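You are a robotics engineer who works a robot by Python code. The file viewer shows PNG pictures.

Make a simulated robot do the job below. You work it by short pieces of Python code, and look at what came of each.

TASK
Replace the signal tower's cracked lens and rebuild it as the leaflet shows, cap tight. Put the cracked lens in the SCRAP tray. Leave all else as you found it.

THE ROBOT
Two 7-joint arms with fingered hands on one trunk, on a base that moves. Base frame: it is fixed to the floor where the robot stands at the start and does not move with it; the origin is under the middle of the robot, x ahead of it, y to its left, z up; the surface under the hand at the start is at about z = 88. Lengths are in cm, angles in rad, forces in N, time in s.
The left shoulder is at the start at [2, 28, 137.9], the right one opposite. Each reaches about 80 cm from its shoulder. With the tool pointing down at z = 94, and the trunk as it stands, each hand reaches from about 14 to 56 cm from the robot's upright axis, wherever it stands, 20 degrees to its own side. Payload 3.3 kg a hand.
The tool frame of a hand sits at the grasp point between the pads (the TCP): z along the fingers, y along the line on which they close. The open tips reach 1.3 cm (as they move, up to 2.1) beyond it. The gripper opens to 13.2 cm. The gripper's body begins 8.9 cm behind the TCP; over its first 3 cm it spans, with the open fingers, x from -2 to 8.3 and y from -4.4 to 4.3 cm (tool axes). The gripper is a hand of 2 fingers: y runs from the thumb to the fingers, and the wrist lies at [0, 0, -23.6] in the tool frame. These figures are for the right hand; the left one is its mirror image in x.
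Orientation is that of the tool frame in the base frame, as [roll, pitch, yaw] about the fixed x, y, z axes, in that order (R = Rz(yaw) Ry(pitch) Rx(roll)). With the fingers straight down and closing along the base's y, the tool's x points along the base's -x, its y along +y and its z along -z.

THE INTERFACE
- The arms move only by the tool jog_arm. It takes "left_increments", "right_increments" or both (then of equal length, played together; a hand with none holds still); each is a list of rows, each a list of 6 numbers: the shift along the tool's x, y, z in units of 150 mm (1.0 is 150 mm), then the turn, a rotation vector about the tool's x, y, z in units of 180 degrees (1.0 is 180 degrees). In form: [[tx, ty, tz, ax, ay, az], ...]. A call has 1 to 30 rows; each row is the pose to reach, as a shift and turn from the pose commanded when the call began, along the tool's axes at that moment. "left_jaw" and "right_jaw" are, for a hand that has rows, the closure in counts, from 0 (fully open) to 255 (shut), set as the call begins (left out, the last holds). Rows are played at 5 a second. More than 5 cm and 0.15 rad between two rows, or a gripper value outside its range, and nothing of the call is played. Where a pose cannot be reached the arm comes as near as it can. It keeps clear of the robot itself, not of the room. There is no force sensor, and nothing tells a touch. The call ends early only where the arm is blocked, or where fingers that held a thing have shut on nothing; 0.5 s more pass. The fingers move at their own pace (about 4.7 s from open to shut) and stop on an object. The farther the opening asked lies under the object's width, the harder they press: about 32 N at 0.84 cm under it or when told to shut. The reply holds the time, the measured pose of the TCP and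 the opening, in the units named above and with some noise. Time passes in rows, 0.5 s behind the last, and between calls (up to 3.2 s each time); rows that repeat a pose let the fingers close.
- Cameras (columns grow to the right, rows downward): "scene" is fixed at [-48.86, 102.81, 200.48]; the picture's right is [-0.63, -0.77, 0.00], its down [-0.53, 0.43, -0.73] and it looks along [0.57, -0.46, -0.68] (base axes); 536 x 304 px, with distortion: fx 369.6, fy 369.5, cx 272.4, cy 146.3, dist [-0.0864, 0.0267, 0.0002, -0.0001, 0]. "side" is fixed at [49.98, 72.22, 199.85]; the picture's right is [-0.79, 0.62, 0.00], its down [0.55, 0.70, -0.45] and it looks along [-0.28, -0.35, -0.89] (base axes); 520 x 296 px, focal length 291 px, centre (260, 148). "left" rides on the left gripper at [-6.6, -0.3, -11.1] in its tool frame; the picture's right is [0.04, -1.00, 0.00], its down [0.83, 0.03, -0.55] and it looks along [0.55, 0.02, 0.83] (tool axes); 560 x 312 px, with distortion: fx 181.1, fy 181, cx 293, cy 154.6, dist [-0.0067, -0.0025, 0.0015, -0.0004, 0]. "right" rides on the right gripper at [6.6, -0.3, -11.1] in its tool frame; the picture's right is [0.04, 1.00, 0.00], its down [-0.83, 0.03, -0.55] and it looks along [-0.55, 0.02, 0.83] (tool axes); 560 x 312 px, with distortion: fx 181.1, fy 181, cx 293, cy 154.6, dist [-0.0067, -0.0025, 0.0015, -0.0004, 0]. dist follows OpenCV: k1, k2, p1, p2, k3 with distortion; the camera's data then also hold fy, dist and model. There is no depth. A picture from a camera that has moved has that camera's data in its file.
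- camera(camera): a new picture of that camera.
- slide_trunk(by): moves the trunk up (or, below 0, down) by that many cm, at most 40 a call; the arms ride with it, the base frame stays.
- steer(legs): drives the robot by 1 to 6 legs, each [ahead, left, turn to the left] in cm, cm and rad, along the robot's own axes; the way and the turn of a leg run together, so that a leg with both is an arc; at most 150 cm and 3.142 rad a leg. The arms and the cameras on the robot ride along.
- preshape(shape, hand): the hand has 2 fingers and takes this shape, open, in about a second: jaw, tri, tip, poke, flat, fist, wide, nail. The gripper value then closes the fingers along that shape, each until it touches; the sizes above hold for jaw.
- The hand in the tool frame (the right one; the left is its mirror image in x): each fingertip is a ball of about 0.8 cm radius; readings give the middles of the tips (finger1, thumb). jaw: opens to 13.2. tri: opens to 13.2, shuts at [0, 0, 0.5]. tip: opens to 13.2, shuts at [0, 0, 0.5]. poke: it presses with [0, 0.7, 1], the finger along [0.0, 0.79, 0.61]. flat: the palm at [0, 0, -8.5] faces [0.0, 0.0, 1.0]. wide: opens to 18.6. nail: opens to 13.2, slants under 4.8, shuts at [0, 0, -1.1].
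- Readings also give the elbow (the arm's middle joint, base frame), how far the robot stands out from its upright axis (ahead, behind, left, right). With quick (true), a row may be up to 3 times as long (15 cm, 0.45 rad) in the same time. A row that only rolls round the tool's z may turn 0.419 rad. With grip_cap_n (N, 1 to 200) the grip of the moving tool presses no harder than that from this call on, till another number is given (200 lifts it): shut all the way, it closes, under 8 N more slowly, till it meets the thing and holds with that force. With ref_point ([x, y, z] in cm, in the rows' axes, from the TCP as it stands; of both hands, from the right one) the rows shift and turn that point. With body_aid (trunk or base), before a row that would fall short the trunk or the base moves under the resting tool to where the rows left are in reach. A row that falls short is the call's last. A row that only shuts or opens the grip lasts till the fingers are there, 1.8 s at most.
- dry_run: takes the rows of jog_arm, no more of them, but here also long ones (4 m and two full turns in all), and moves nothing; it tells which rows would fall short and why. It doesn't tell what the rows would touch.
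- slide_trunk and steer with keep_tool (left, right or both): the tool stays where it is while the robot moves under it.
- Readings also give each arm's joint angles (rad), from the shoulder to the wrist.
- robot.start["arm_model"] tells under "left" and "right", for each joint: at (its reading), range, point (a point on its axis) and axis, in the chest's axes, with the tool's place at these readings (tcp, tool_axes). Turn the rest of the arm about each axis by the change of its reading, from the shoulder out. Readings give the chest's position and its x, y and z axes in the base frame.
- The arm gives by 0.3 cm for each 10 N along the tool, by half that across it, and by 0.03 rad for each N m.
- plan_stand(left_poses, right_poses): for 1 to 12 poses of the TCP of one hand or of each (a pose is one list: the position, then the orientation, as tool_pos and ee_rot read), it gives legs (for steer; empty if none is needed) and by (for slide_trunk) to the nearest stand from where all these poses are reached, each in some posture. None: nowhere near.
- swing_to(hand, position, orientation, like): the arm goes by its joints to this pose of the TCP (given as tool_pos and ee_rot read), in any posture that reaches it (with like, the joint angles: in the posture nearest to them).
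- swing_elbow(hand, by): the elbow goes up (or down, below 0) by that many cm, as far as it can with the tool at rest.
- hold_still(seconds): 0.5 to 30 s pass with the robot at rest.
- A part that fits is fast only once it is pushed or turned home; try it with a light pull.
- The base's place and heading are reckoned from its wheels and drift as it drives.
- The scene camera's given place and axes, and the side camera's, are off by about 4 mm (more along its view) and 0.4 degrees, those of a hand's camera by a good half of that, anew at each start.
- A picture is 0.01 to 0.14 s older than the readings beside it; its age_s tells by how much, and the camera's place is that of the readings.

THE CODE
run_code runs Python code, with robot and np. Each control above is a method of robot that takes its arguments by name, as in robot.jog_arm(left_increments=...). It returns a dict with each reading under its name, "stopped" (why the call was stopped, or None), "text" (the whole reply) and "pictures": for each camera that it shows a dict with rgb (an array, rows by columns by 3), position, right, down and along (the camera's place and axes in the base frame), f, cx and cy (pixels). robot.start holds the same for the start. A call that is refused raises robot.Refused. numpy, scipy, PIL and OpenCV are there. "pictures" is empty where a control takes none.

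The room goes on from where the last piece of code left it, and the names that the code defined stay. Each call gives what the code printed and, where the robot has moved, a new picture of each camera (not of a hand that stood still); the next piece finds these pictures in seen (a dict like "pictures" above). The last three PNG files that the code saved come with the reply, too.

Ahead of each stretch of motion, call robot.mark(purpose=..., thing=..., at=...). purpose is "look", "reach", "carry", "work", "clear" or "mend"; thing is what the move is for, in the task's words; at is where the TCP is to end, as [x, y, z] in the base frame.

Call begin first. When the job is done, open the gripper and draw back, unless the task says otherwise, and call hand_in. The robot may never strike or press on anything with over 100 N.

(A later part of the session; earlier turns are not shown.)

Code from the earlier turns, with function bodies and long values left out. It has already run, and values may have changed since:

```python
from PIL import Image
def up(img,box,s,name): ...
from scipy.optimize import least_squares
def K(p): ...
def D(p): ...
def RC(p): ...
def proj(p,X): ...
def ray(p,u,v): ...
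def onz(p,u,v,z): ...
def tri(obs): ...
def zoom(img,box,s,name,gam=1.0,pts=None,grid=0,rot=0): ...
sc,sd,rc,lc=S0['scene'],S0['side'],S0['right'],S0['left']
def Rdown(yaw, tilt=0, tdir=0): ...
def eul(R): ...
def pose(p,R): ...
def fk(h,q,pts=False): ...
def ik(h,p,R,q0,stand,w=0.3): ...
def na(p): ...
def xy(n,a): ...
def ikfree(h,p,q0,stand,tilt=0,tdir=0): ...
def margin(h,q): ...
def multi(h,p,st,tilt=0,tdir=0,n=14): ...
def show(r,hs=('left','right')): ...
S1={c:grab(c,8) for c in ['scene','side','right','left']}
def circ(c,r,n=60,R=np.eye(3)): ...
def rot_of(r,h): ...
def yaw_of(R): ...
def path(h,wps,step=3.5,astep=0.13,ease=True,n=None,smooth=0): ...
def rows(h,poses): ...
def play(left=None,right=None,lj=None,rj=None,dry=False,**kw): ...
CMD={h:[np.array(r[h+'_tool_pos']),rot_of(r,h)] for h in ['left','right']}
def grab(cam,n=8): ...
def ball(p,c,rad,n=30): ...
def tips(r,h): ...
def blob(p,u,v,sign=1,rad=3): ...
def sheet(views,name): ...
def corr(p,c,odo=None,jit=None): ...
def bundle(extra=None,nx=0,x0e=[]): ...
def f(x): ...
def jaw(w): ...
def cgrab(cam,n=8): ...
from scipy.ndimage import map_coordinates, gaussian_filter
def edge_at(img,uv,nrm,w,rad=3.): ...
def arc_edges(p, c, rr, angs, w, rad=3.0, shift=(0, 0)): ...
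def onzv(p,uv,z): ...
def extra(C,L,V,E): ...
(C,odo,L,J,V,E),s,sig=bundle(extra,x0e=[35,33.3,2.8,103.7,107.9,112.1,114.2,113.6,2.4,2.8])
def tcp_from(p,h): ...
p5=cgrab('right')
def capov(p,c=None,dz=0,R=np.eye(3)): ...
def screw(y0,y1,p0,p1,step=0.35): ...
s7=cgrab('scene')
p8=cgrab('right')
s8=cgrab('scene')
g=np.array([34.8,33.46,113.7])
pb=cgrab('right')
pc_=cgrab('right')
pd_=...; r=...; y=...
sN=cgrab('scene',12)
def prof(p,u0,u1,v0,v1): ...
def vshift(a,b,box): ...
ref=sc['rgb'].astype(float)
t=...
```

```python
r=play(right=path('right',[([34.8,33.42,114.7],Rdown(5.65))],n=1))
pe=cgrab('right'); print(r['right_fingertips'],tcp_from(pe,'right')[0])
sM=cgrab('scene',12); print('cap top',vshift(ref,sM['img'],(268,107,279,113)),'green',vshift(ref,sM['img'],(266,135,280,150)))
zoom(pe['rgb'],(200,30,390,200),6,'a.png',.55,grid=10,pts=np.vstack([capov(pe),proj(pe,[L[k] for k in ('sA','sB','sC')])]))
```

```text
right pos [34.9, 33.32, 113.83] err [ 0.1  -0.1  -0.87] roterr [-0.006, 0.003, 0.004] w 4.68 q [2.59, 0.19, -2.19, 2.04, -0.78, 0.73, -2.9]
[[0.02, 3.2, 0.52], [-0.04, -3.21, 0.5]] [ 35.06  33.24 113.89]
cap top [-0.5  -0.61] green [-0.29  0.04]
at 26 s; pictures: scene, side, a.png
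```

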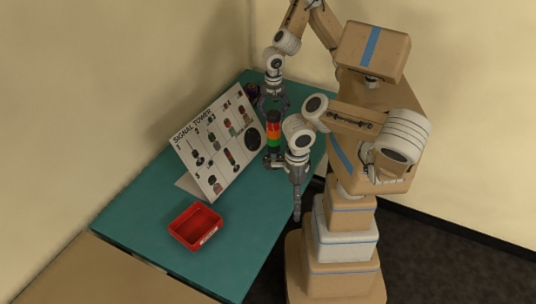

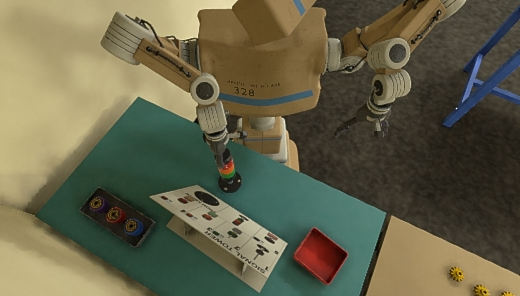

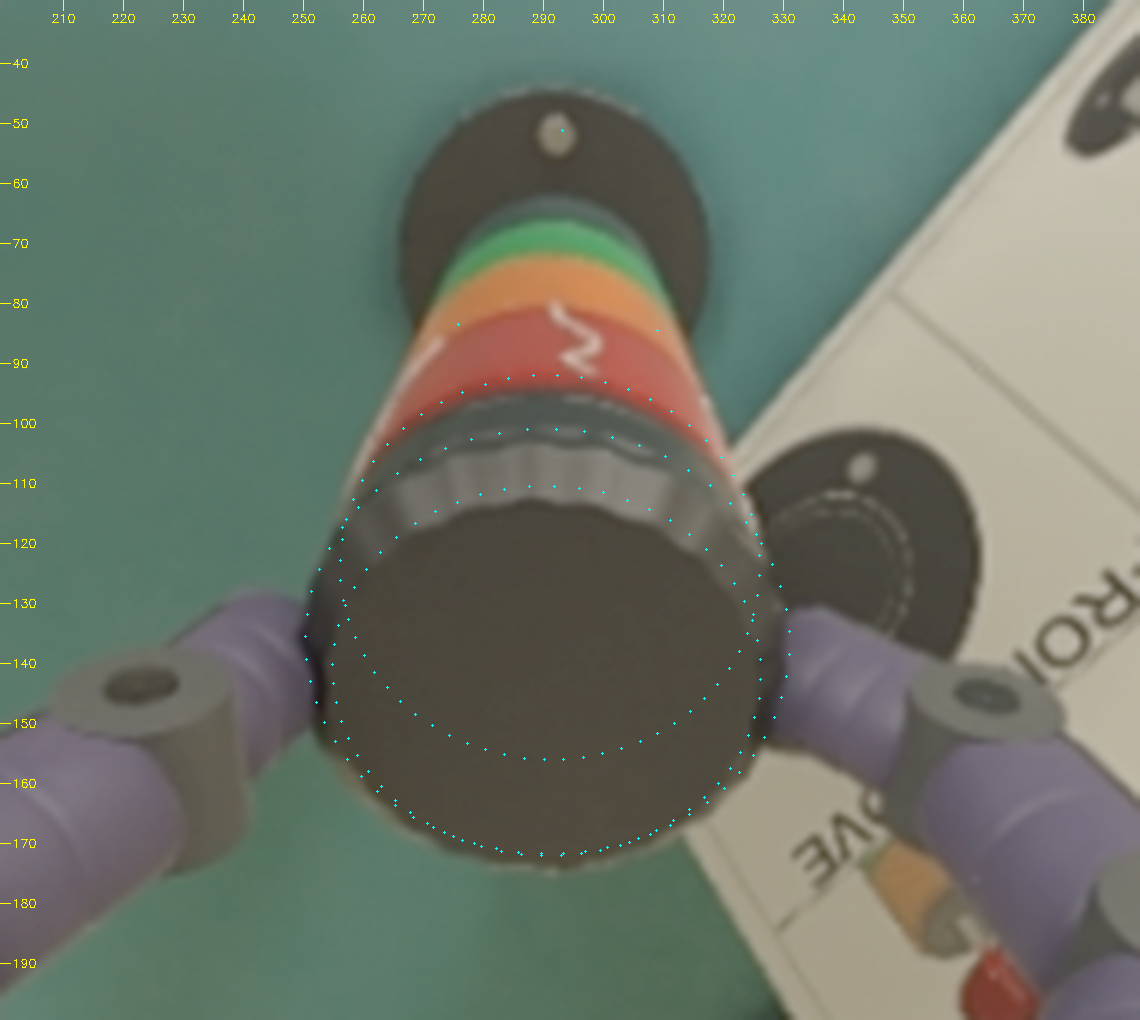

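```python
def rewind(y0,y1,g):
    g=np.array(g,float)
    play(right=[(g,Rdown(y0))]*2+screw(y0,y1,g,g,.41),rj=jaw(7.2))
    return play(right=[(g,Rdown(y1))]*2,rj=255)
r=rewind(5.65,-.2,[34.78,33.42,113.9])
pf=cgrab('right'); z0=(tcp_from(pf,'right')[0][2]+r['right_tool_pos'][2])/2; print(r['right_fingertips'],tcp_from(pf,'right')[0])
y=-.2
for y1 in (1.75,3.7,5.65):
    r=play(right=screw(y,y1,CMD['right'][0],[34.8,33.42,114.5],.39)); y=y1
    pg=cgrab('right'); sM=cgrab('scene'); dv=vshift(ref,sM['img'],(268,107,279,113)); print(y,r['right_fingertips'],tcp_from(pg,'right')[0],dv)
    if (tcp_from(pg,'right')[0][2]+r['right_tool_pos'][2])/2>z0+.33 or dv[1]<-1.15: break
zoom(pg['rgb'],(200,30,390,200),6,'a.png',.55,grid=10,pts=np.vstack([capov(pg),proj(pg,[L[k] for k in ('sA','sB','sC')])]))
zoom(sM['rgb'],(245,80,305,175),10,'b.png',.6,grid=10)
```

```text
right pos [34.93, 33.46, 113.81] err [ 0.15  0.04 -0.09] roterr [-0.003, -0.002, -0.002] w 7.31 q [2.3, 0.29, -1.79, 1.99, -1.27, 0.63, 2.85]
right pos [35.02, 33.28, 113.85] err [ 0.24 -0.14 -0.05] roterr [-0.005, -0.002, 0.003] w 4.75 q [2.3, 0.29, -1.79, 1.99, -1.27, 0.62, 2.85]
[[-0.01, 3.3, 0.49], [0.02, -3.13, 0.39]] [ 34.92  33.37 113.75]
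right pos [34.96, 33.49, 113.81] err [ 0.16  0.07 -0.69] roterr [-0.002, 0.0, 0.004] w 4.71 q [2.44, 0.26, -1.97, 2.02, -1.06, 0.68, 0.94]
1.75 [[-0.01, 3.3, 0.49], [0.02, -3.13, 0.39]] [ 34.98  33.53 113.85] [-0.01 -0.76]
right pos [34.77, 33.46, 113.95] err [-0.03  0.04 -0.55] roterr [-0.001, 0.004, 0.013] w 4.69 q [2.57, 0.21, -2.15, 2.03, -0.83, 0.72, -0.96]
3.7 [[-0.05, 3.23, 0.56], [-0.03, -3.06, 0.52]] [ 34.73  33.53 113.95] [ 2.06 -0.27]
right pos [34.74, 33.43, 113.99] err [-0.06  0.01 -0.51] roterr [-0.003, 0.002, 0.002] w 4.71 q [2.62, 0.17, -2.23, 2.04, -0.72, 0.74, -2.88]
5.65 [[-0.05, 3.23, 0.56], [-0.03, -3.06, 0.52]] [ 34.85  33.38 114.02] [-0.45 -0.8 ]
at 36 s; pictures: scene, side, a.png, b.png
```

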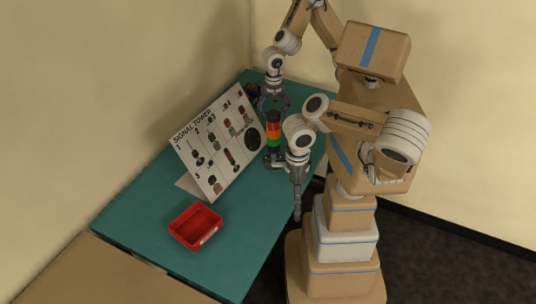

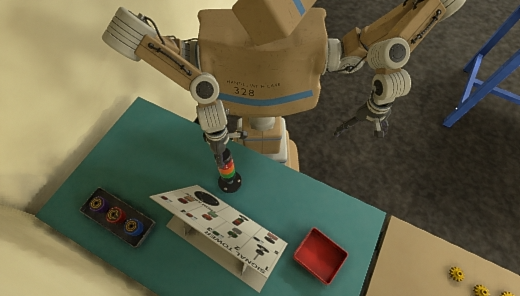

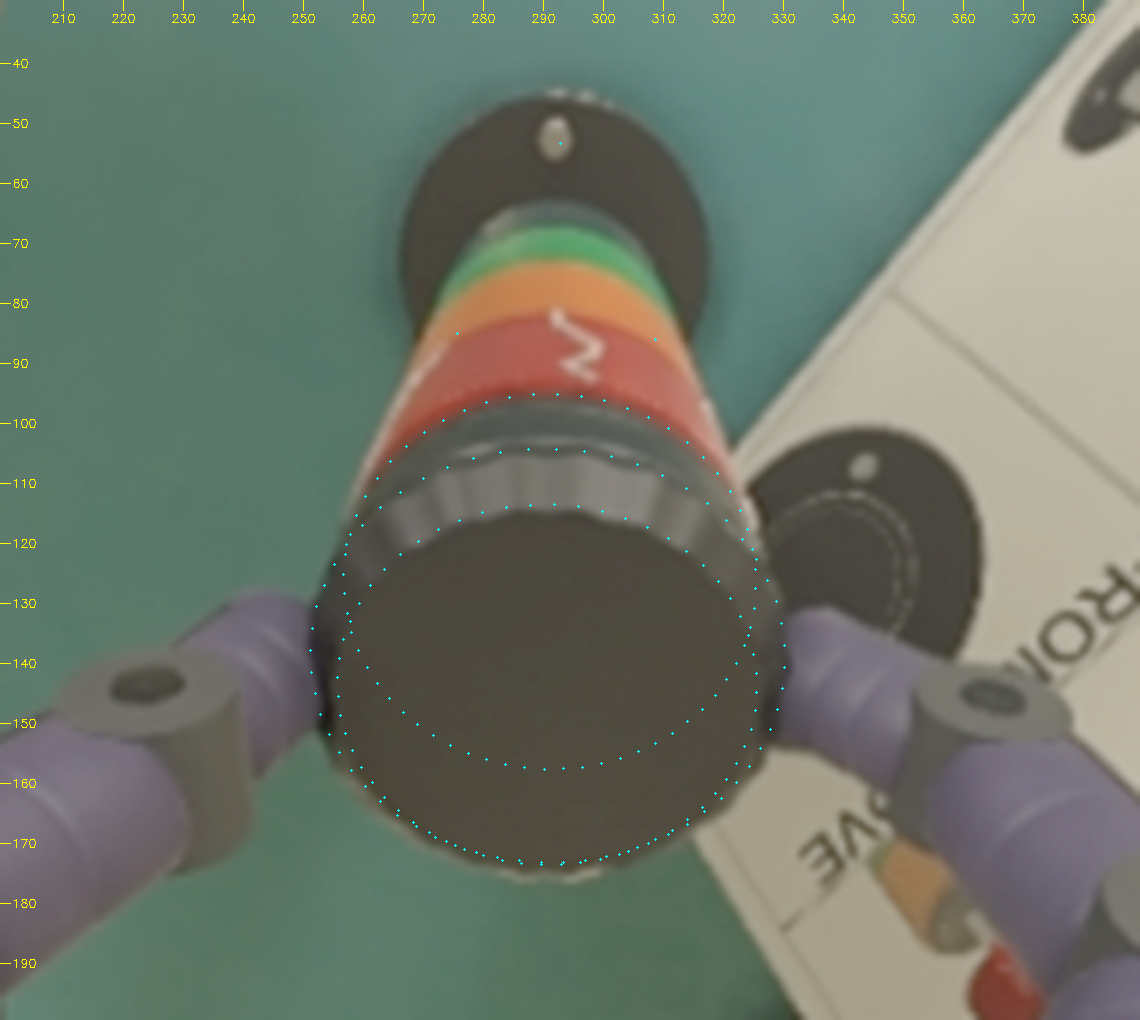

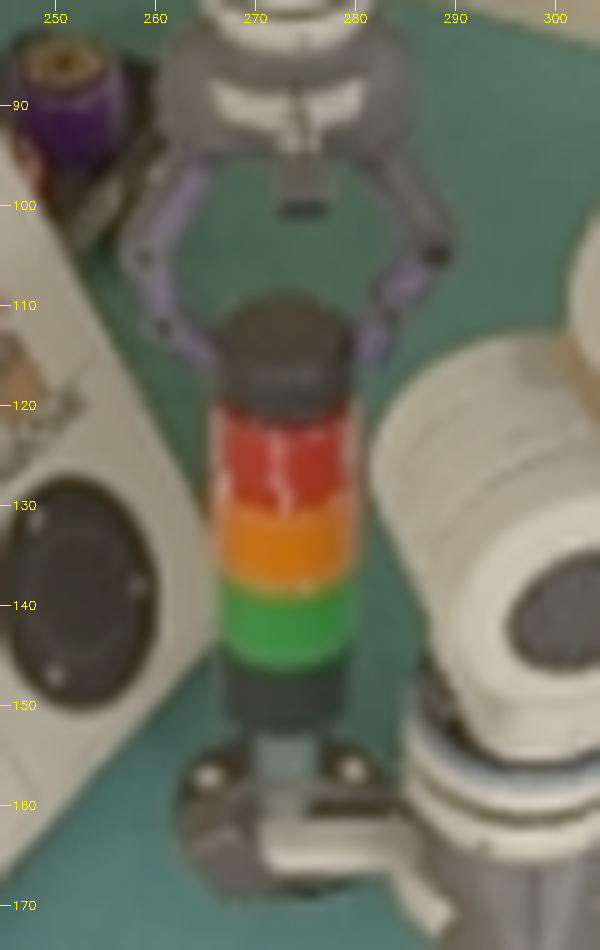

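```python
r=rewind(5.65,-.2,[34.76,33.42,114.0])
pf=cgrab('right'); z0=(tcp_from(pf,'right')[0][2]+r['right_tool_pos'][2])/2; print(r['right_fingertips'],tcp_from(pf,'right')[0])
y=-.2
for y1 in (1.75,3.3,5.65):
    r=play(right=screw(y,y1,CMD['right'][0],[34.8,33.42,114.65],.39)); y=y1
    pg=cgrab('right'); sM=cgrab('scene'); dv=vshift(ref,sM['img'],(268,107,279,113)); print(y,r['right_fingertips'],tcp_from(pg,'right')[0],dv)
    if (tcp_from(pg,'right')[0][2]+r['right_tool_pos'][2])/2>z0+.33 or dv[1]<-1.3: break
zoom(pg['rgb'],(200,30,390,200),6,'a.png',.55,grid=10,pts=np.vstack([capov(pg),proj(pg,[L[k] for k in ('sA','sB','sC')])]))
zoom(sM['rgb'],(245,80,305,175),10,'b.png',.6,grid=10)
```

```text
right pos [34.87, 33.57, 113.94] err [ 0.11  0.15 -0.06] roterr [-0.002, -0.006, -0.007] w 7.27 q [2.33, 0.28, -1.81, 1.99, -1.25, 0.64, 2.86]
right pos [34.78, 33.44, 113.94] err [ 0.02  0.02 -0.06] roterr [-0.0, -0.003, 0.001] w 4.79 q [2.33, 0.29, -1.81, 2.0, -1.24, 0.63, 2.86]
[[0.01, 3.16, 0.48], [-0.01, -3.21, 0.41]] [ 34.78  33.5  114.  ]
right pos [34.88, 33.56, 114.57] err [ 0.08  0.14 -0.08] roterr [-0.002, 0.001, 0.001] w 4.77 q [2.47, 0.26, -1.99, 2.0, -1.04, 0.71, 0.93]
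1.75 [[0.01, 3.16, 0.48], [-0.01, -3.21, 0.41]] [ 34.9   33.43 114.66] [ 0.19 -2.67]
at 43 s; pictures: scene, right, side, a.png, b.png
```

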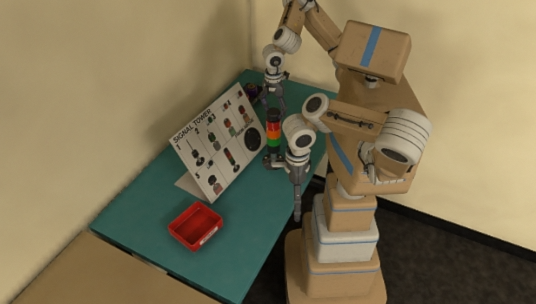

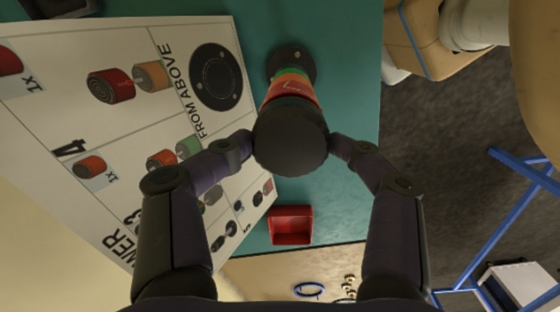

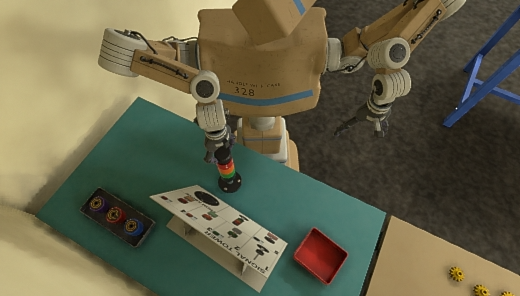

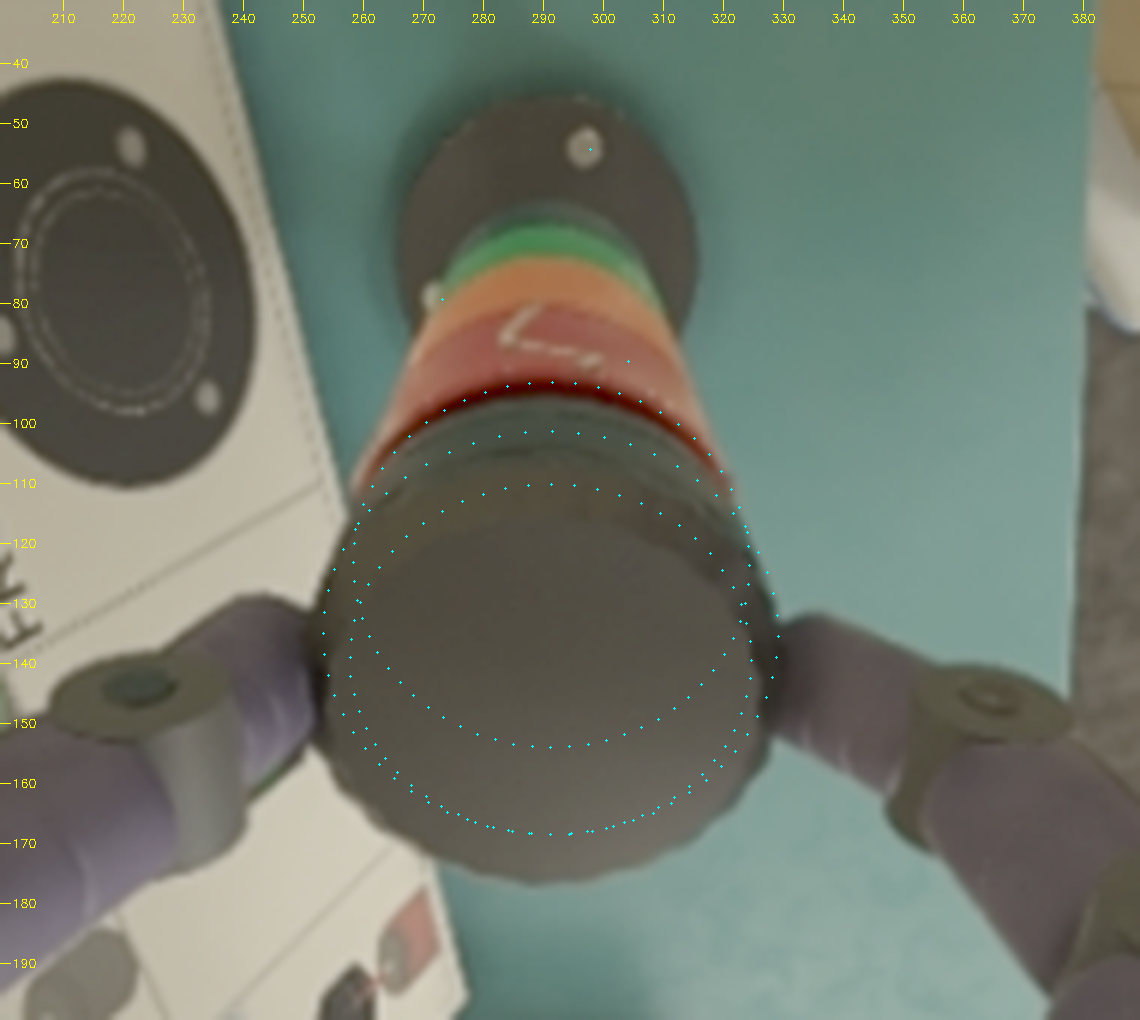

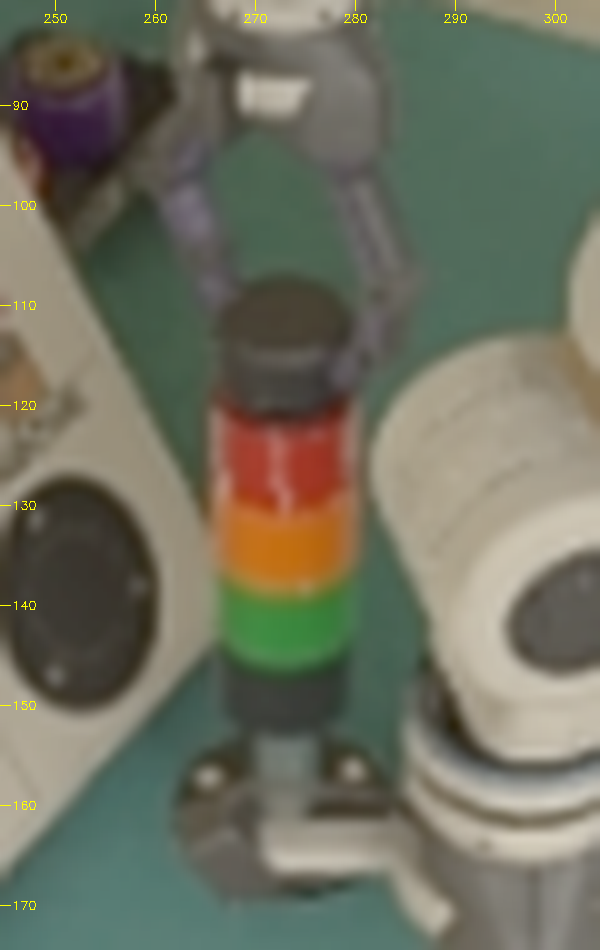

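```python
pFree=pg; rFree=r
CP=np.array([57.6,8.4])
pp=path('right',[([34.8,33.42,116.3],Rdown(1.75))],n=2,ease=False)
sv=CMD['right']; CMD['right']=list(pp[-1])
pp+=path('right',[([34.8,33.42,119.5],Rdown(1.75)),([42,24,119],Rdown(1.8)),([54,11.5,105],Rdown(1.95)),([*CP,96],Rdown(1.95)),([*CP,91.2],Rdown(1.95))],step=3.2,smooth=1.0); CMD['right']=sv
print(len(pp),np.array([p for p,_ in pp]))
d=play(right=pp,dry=True)
if 'every row is in reach' in d['text']:
    robot.mark(purpose='carry',thing="signal tower's cap (set aside on the table)",at=[57.6,8.4,90.0])
    r=play(right=pp); rh=r
    ph=cgrab('right'); sh=cgrab('side'); print(tcp_from(ph,'right')[0],r['chest position'])
    zoom(ph['rgb'],(200,30,390,200),6,'a.png',.55,grid=10)
    zoom(sh['rgb'],(70,110,260,250),7,'b.png',.7,grid=10)
    zoom(cgrab('scene')['rgb'],(245,70,325,175),9,'c.png',.6,grid=10)
```

```text
20 [[ 34.8   33.42 115.48]
 [ 34.8   33.42 116.3 ]
 [ 34.8   33.42 117.84]
 [ 35.86  32.04 119.1 ]
 [ 37.53  29.85 119.31]
 [ 39.39  27.41 119.18]
 [ 41.23  25.06 118.82]
 [ 42.99  23.   117.71]
 [ 44.66  21.23 115.9 ]
 [ 46.32  19.5  113.96]
 [ 47.98  17.78 112.03]
 [ 49.63  16.05 110.09]
 [ 51.29  14.32 108.16]
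 [ 52.91  12.64 106.18]
 [ 54.32  11.27 103.89]
 [ 55.49  10.22 101.28]
 [ 56.56   9.29  98.56]
 [ 57.31   8.65  95.72]
 [ 57.6    8.4   92.74]
 [ 57.6    8.4   91.2 ]]
DRY every row is in reach
right fingertips at the last pose, as now bent (base frame): [[54.8, 7.3, 90.6], [60.7, 9.6, 90.7]]
right pos [57.58, 8.37, 91.11] err [-0.02 -0.03 -0.09] roterr [-0.002, -0.0, -0.0] w 4.77 q [2.05, 1.42, -2.39, 2.09, -1.23, -0.12, -0.39]
[57.64  8.36 91.17] [5.59, 16.61, 127.74]
at 48 s; pictures: scene, right, side, a.png, b.png, c.png
```

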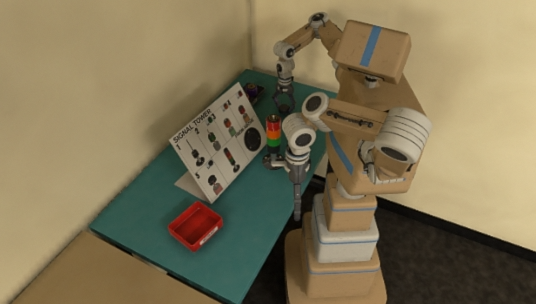

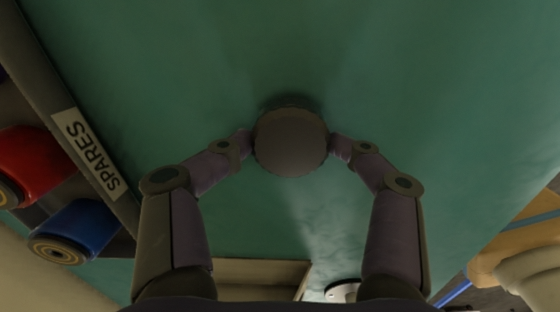

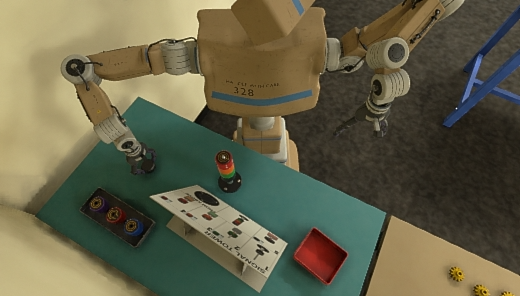

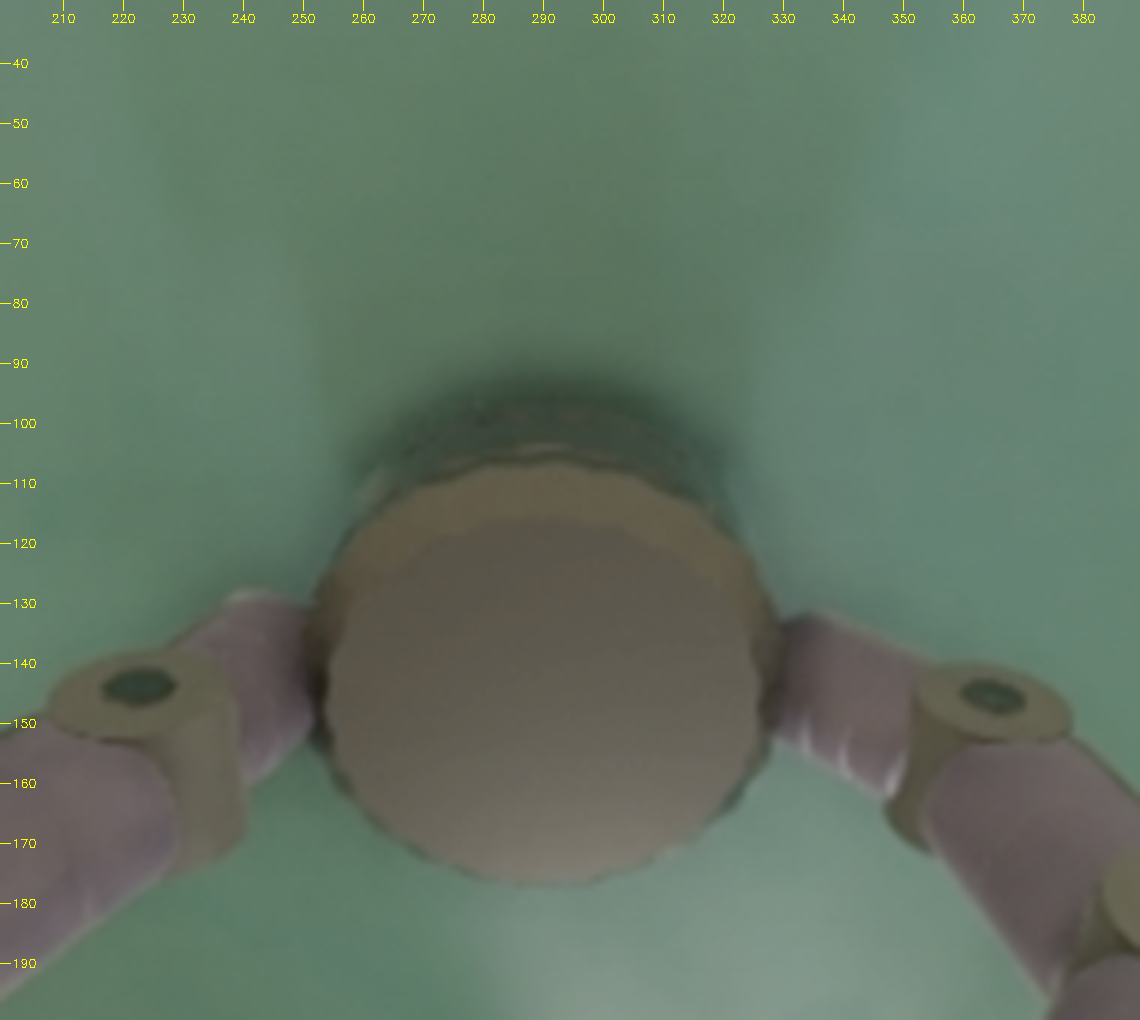

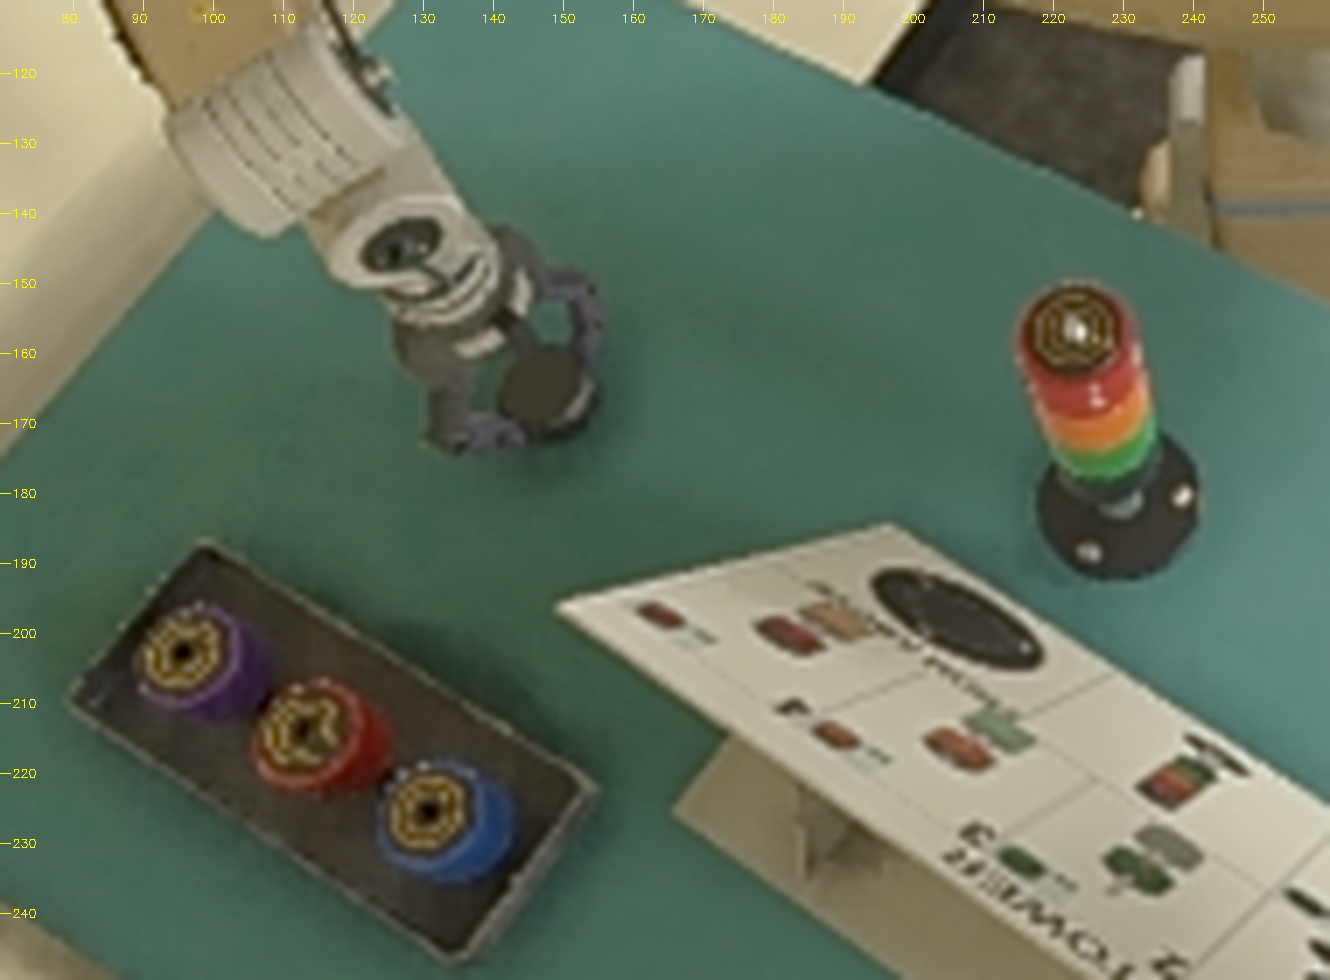

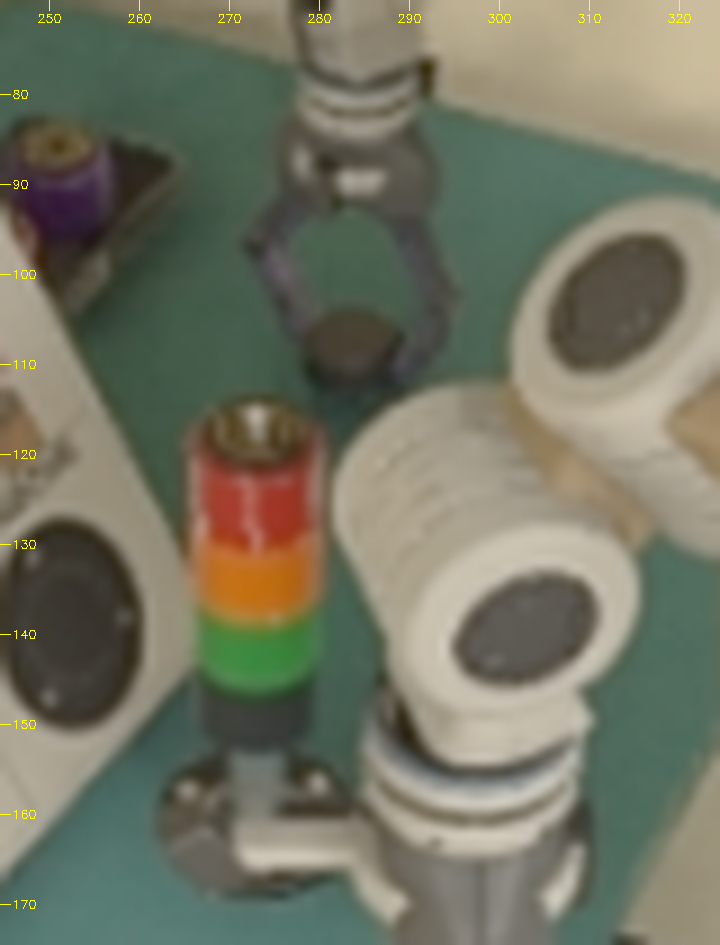

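```python
r=play(right=path('right',[([*CP,89.8],Rdown(1.95))],n=3,ease=False)); ri=r
pi_=cgrab('right'); print(tcp_from(pi_,'right')[0])
zoom(pi_['rgb'],(200,30,390,200),6,'a.png',.55,grid=10)
ST=(5.5,16.7,0.931,127.8)
print('rod tip',tri([(cgrab('scene'),273.1,115.3),(sh,222.8,155.8)]))
```

```text
right pos [57.59, 8.56, 90.04] err [-0.01  0.16  0.24] roterr [-0.003, -0.002, -0.0] w 4.79 q [1.96, 1.4, -2.34, 2.07, -1.2, -0.13, -0.4]
[57.58  8.56 90.04]
rod tip (array([ 34.79,  33.61, 113.42]), [0.07, 0.07])
at 49 s; pictures: scene, right, side, a.png
```

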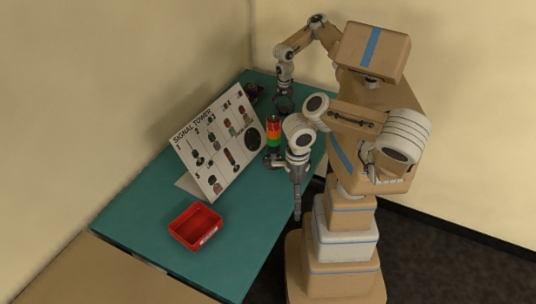

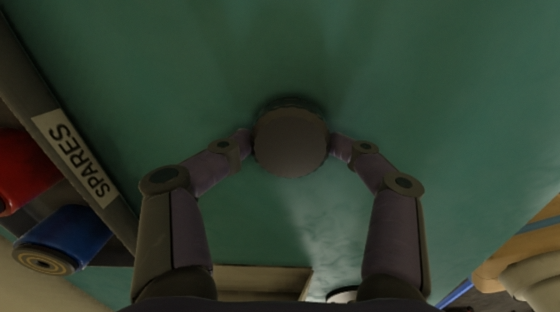

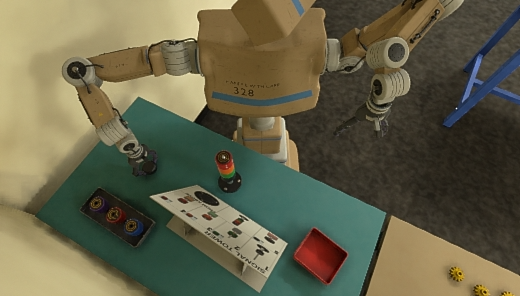

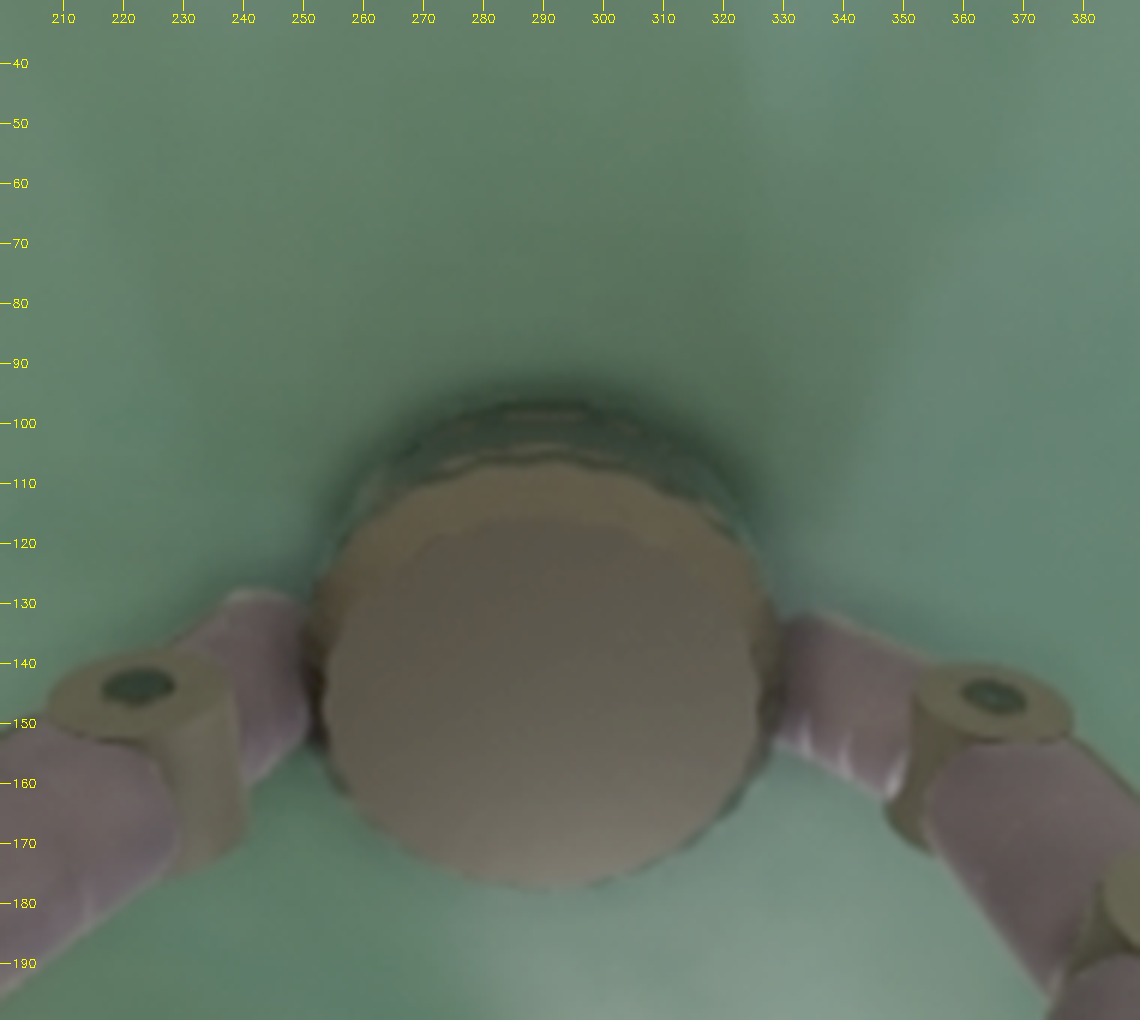

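```python
SP=L['red'][:2].copy()
robot.mark(purpose='clear',thing="signal tower's cap",at=[57.6,8.5,95])
r=play(right=[(np.array([57.6,8.45,90.0]),Rdown(1.95))]*2,rj=jaw(7.3)); pj=cgrab('right')
pp=path('right',[([57.6,8.45,95],Rdown(1.95)),([63,11.5,98.5],Rdown(1.95)),([73,17,98.5],Rdown(1.95)),([*SP,97],Rdown(1.95))],step=3.2,smooth=.7)
d=play(right=pp,dry=True)
if 'every row is in reach' in d['text'] and r['right_width']>6.3:
    robot.mark(purpose='reach',thing="red spare lens",at=[*map(float,SP),92.0])
    r=play(right=pp); rk=r; pk=cgrab('right')
    zoom(pk['rgb'],(180,20,400,220),5,'a.png',.55,grid=10,pts=proj(pk,[L['red'],L['pur'],L['blu']]))
TR=np.array([tri([(V[a],u,v) for a,u,v in o])[0] for o in [[('sc',197.5,200.5),('lc',117,43),('sd',293.5,256.5)],[('sc',167.5,227),('lc',70.5,61.5),('sd',327,284)],[('sc',193.5,251),('lc',110,109),('sd',348,254)],[('sc',222,219.5),('lc',152,96),('sd',314,227)]]]); print(TR,TR.mean(0))
for t,dd in [(.6,-.1),(.6,-.6),(.75,-.5),(.75,-.9)]:
    R_=Rdown(dd,t,dd); pg_=np.array([34.87,33.43,110.8]); print(t,dd)
    for nm,p in [('pre',pg_-8*R_[:,2]),('grasp',pg_),('up',pg_+[0,0,7.5])]:
        print('  ',nm,ik('left',p,R_,[2,0,-1.7,1.8,-1,-.3,0],ST))
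    print('   scrap',ik('left',[*TR.mean(0)[:2],91.5],Rdown(.45,t,.45),[1.2,.3,-1.4,1,-1,-.4,0],ST))
```

```text
right pos [57.67, 8.58, 89.95] err [ 0.07  0.13 -0.05] roterr [-0.003, -0.001, -0.0] w 6.98 q [1.96, 1.4, -2.34, 2.07, -1.19, -0.13, -0.4]
DRY every row is in reach
right fingertips at the last pose, as now bent (base frame): [[72.9, 17.5, 96.4], [81.0, 20.7, 96.5]]
right pos [76.67, 19.11, 96.92] err [-0.04  0.1  -0.08] roterr [-0.002, -0.0, -0.0] w 7.27 q [1.75, 0.68, -2.38, 0.6, -1.25, 0.65, -1.04]
[[33.77 70.67 92.53]
 [30.57 84.53 92.11]
 [17.81 82.26 91.02]
 [21.33 67.98 92.28]] [25.87 76.36 91.99]
0.6 -0.1
   pre (array([ 2.36, -0.02, -1.67,  2.02, -0.83,  0.09, -1.92]), np.float64(0.01060572415862162), array([ -0.65,  49.18, 148.33]))
   grasp (array([ 2.28, -0.21, -1.89,  1.87, -0.65, -0.02, -1.96]), np.float64(0.010805668858062223), array([  4.26,  46.73, 145.5 ]))
   up (array([ 2.43, -0.14, -1.79,  1.8 , -0.68,  0.2 , -1.96]), np.float64(0.010759332733647922), array([  1.1 ,  45.73, 149.11]))
   scrap (array([ 1.69,  0.27, -2.52,  1.18, -0.22,  0.06, -2.46]), np.float64(0.011703789923309964), array([ -3.78,  61.29, 129.09]))
0.6 -0.6
   pre (array([ 2.32,  0.1 , -1.92,  1.85, -0.46,  0.39, -2.57]), np.float64(0.013208898572597823), array([ -2.65,  52.44, 147.09]))
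   grasp (array([ 2.23, -0.12, -2.06,  1.75, -0.31,  0.27, -2.54]), np.float64(0.01300677160719968), array([  2.94,  49.83, 144.52]))
   up (array([ 2.38, -0.07, -1.99,  1.69, -0.32,  0.46, -2.47]), np.float64(0.012577587018298421), array([  0.3 ,  48.37, 148.16]))
   scrap (array([ 1.69,  0.27, -2.52,  1.18, -0.22,  0.06, -2.46]), np.float64(0.011703789923309964), array([ -3.78,  61.29, 129.09]))
0.75 -0.5
   pre (array([ 2.15,  0.25, -1.79,  2.06, -0.55,  0.09, -2.55]), np.float64(0.014461804470602913), array([ -4.74,  56.89, 143.39]))
   grasp (array([ 2.13, -0.01, -2.  ,  1.9 , -0.33, -0.01, -2.54]), np.float64(0.014546122779007667), array([  1.6 ,  53.26, 142.34]))
   up (array([ 2.27,  0.05, -1.88,  1.86, -0.4 ,  0.18, -2.45]), np.float64(0.012789337768053946), array([ -1.07,  52.21, 146.12]))
   scrap (array([ 1.66,  0.36, -2.53,  1.3 , -0.06, -0.13, -2.53]), np.float64(0.014263435653145416), array([ -6.07,  62.23, 128.17]))
0.75 -0.9
   pre (array([ 2.23,  0.14, -2.13,  1.72, -0.11,  0.59, -2.89]), np.float64(0.013612919320097094), array([ -2.91,  54.93, 144.63]))
   grasp (array([ 2.13, -0.06, -2.2 ,  1.65, -0.02,  0.44, -2.85]), np.float64(0.013664237975619772), array([  2.59,  52.55, 142.  ]))
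   up (array([ 2.28, -0.02, -2.12,  1.61, -0.03,  0.6 , -2.74]), np.float64(0.012885444246288664), array([  0.35,  51.4 , 145.68]))
   scrap (array([ 1.66,  0.36, -2.53,  1.3 , -0.06, -0.13, -2.53]), np.float64(0.014263435653145416), array([ -6.07,  62.23, 128.17]))
at 52 s; pictures: scene, right, side, a.png
```

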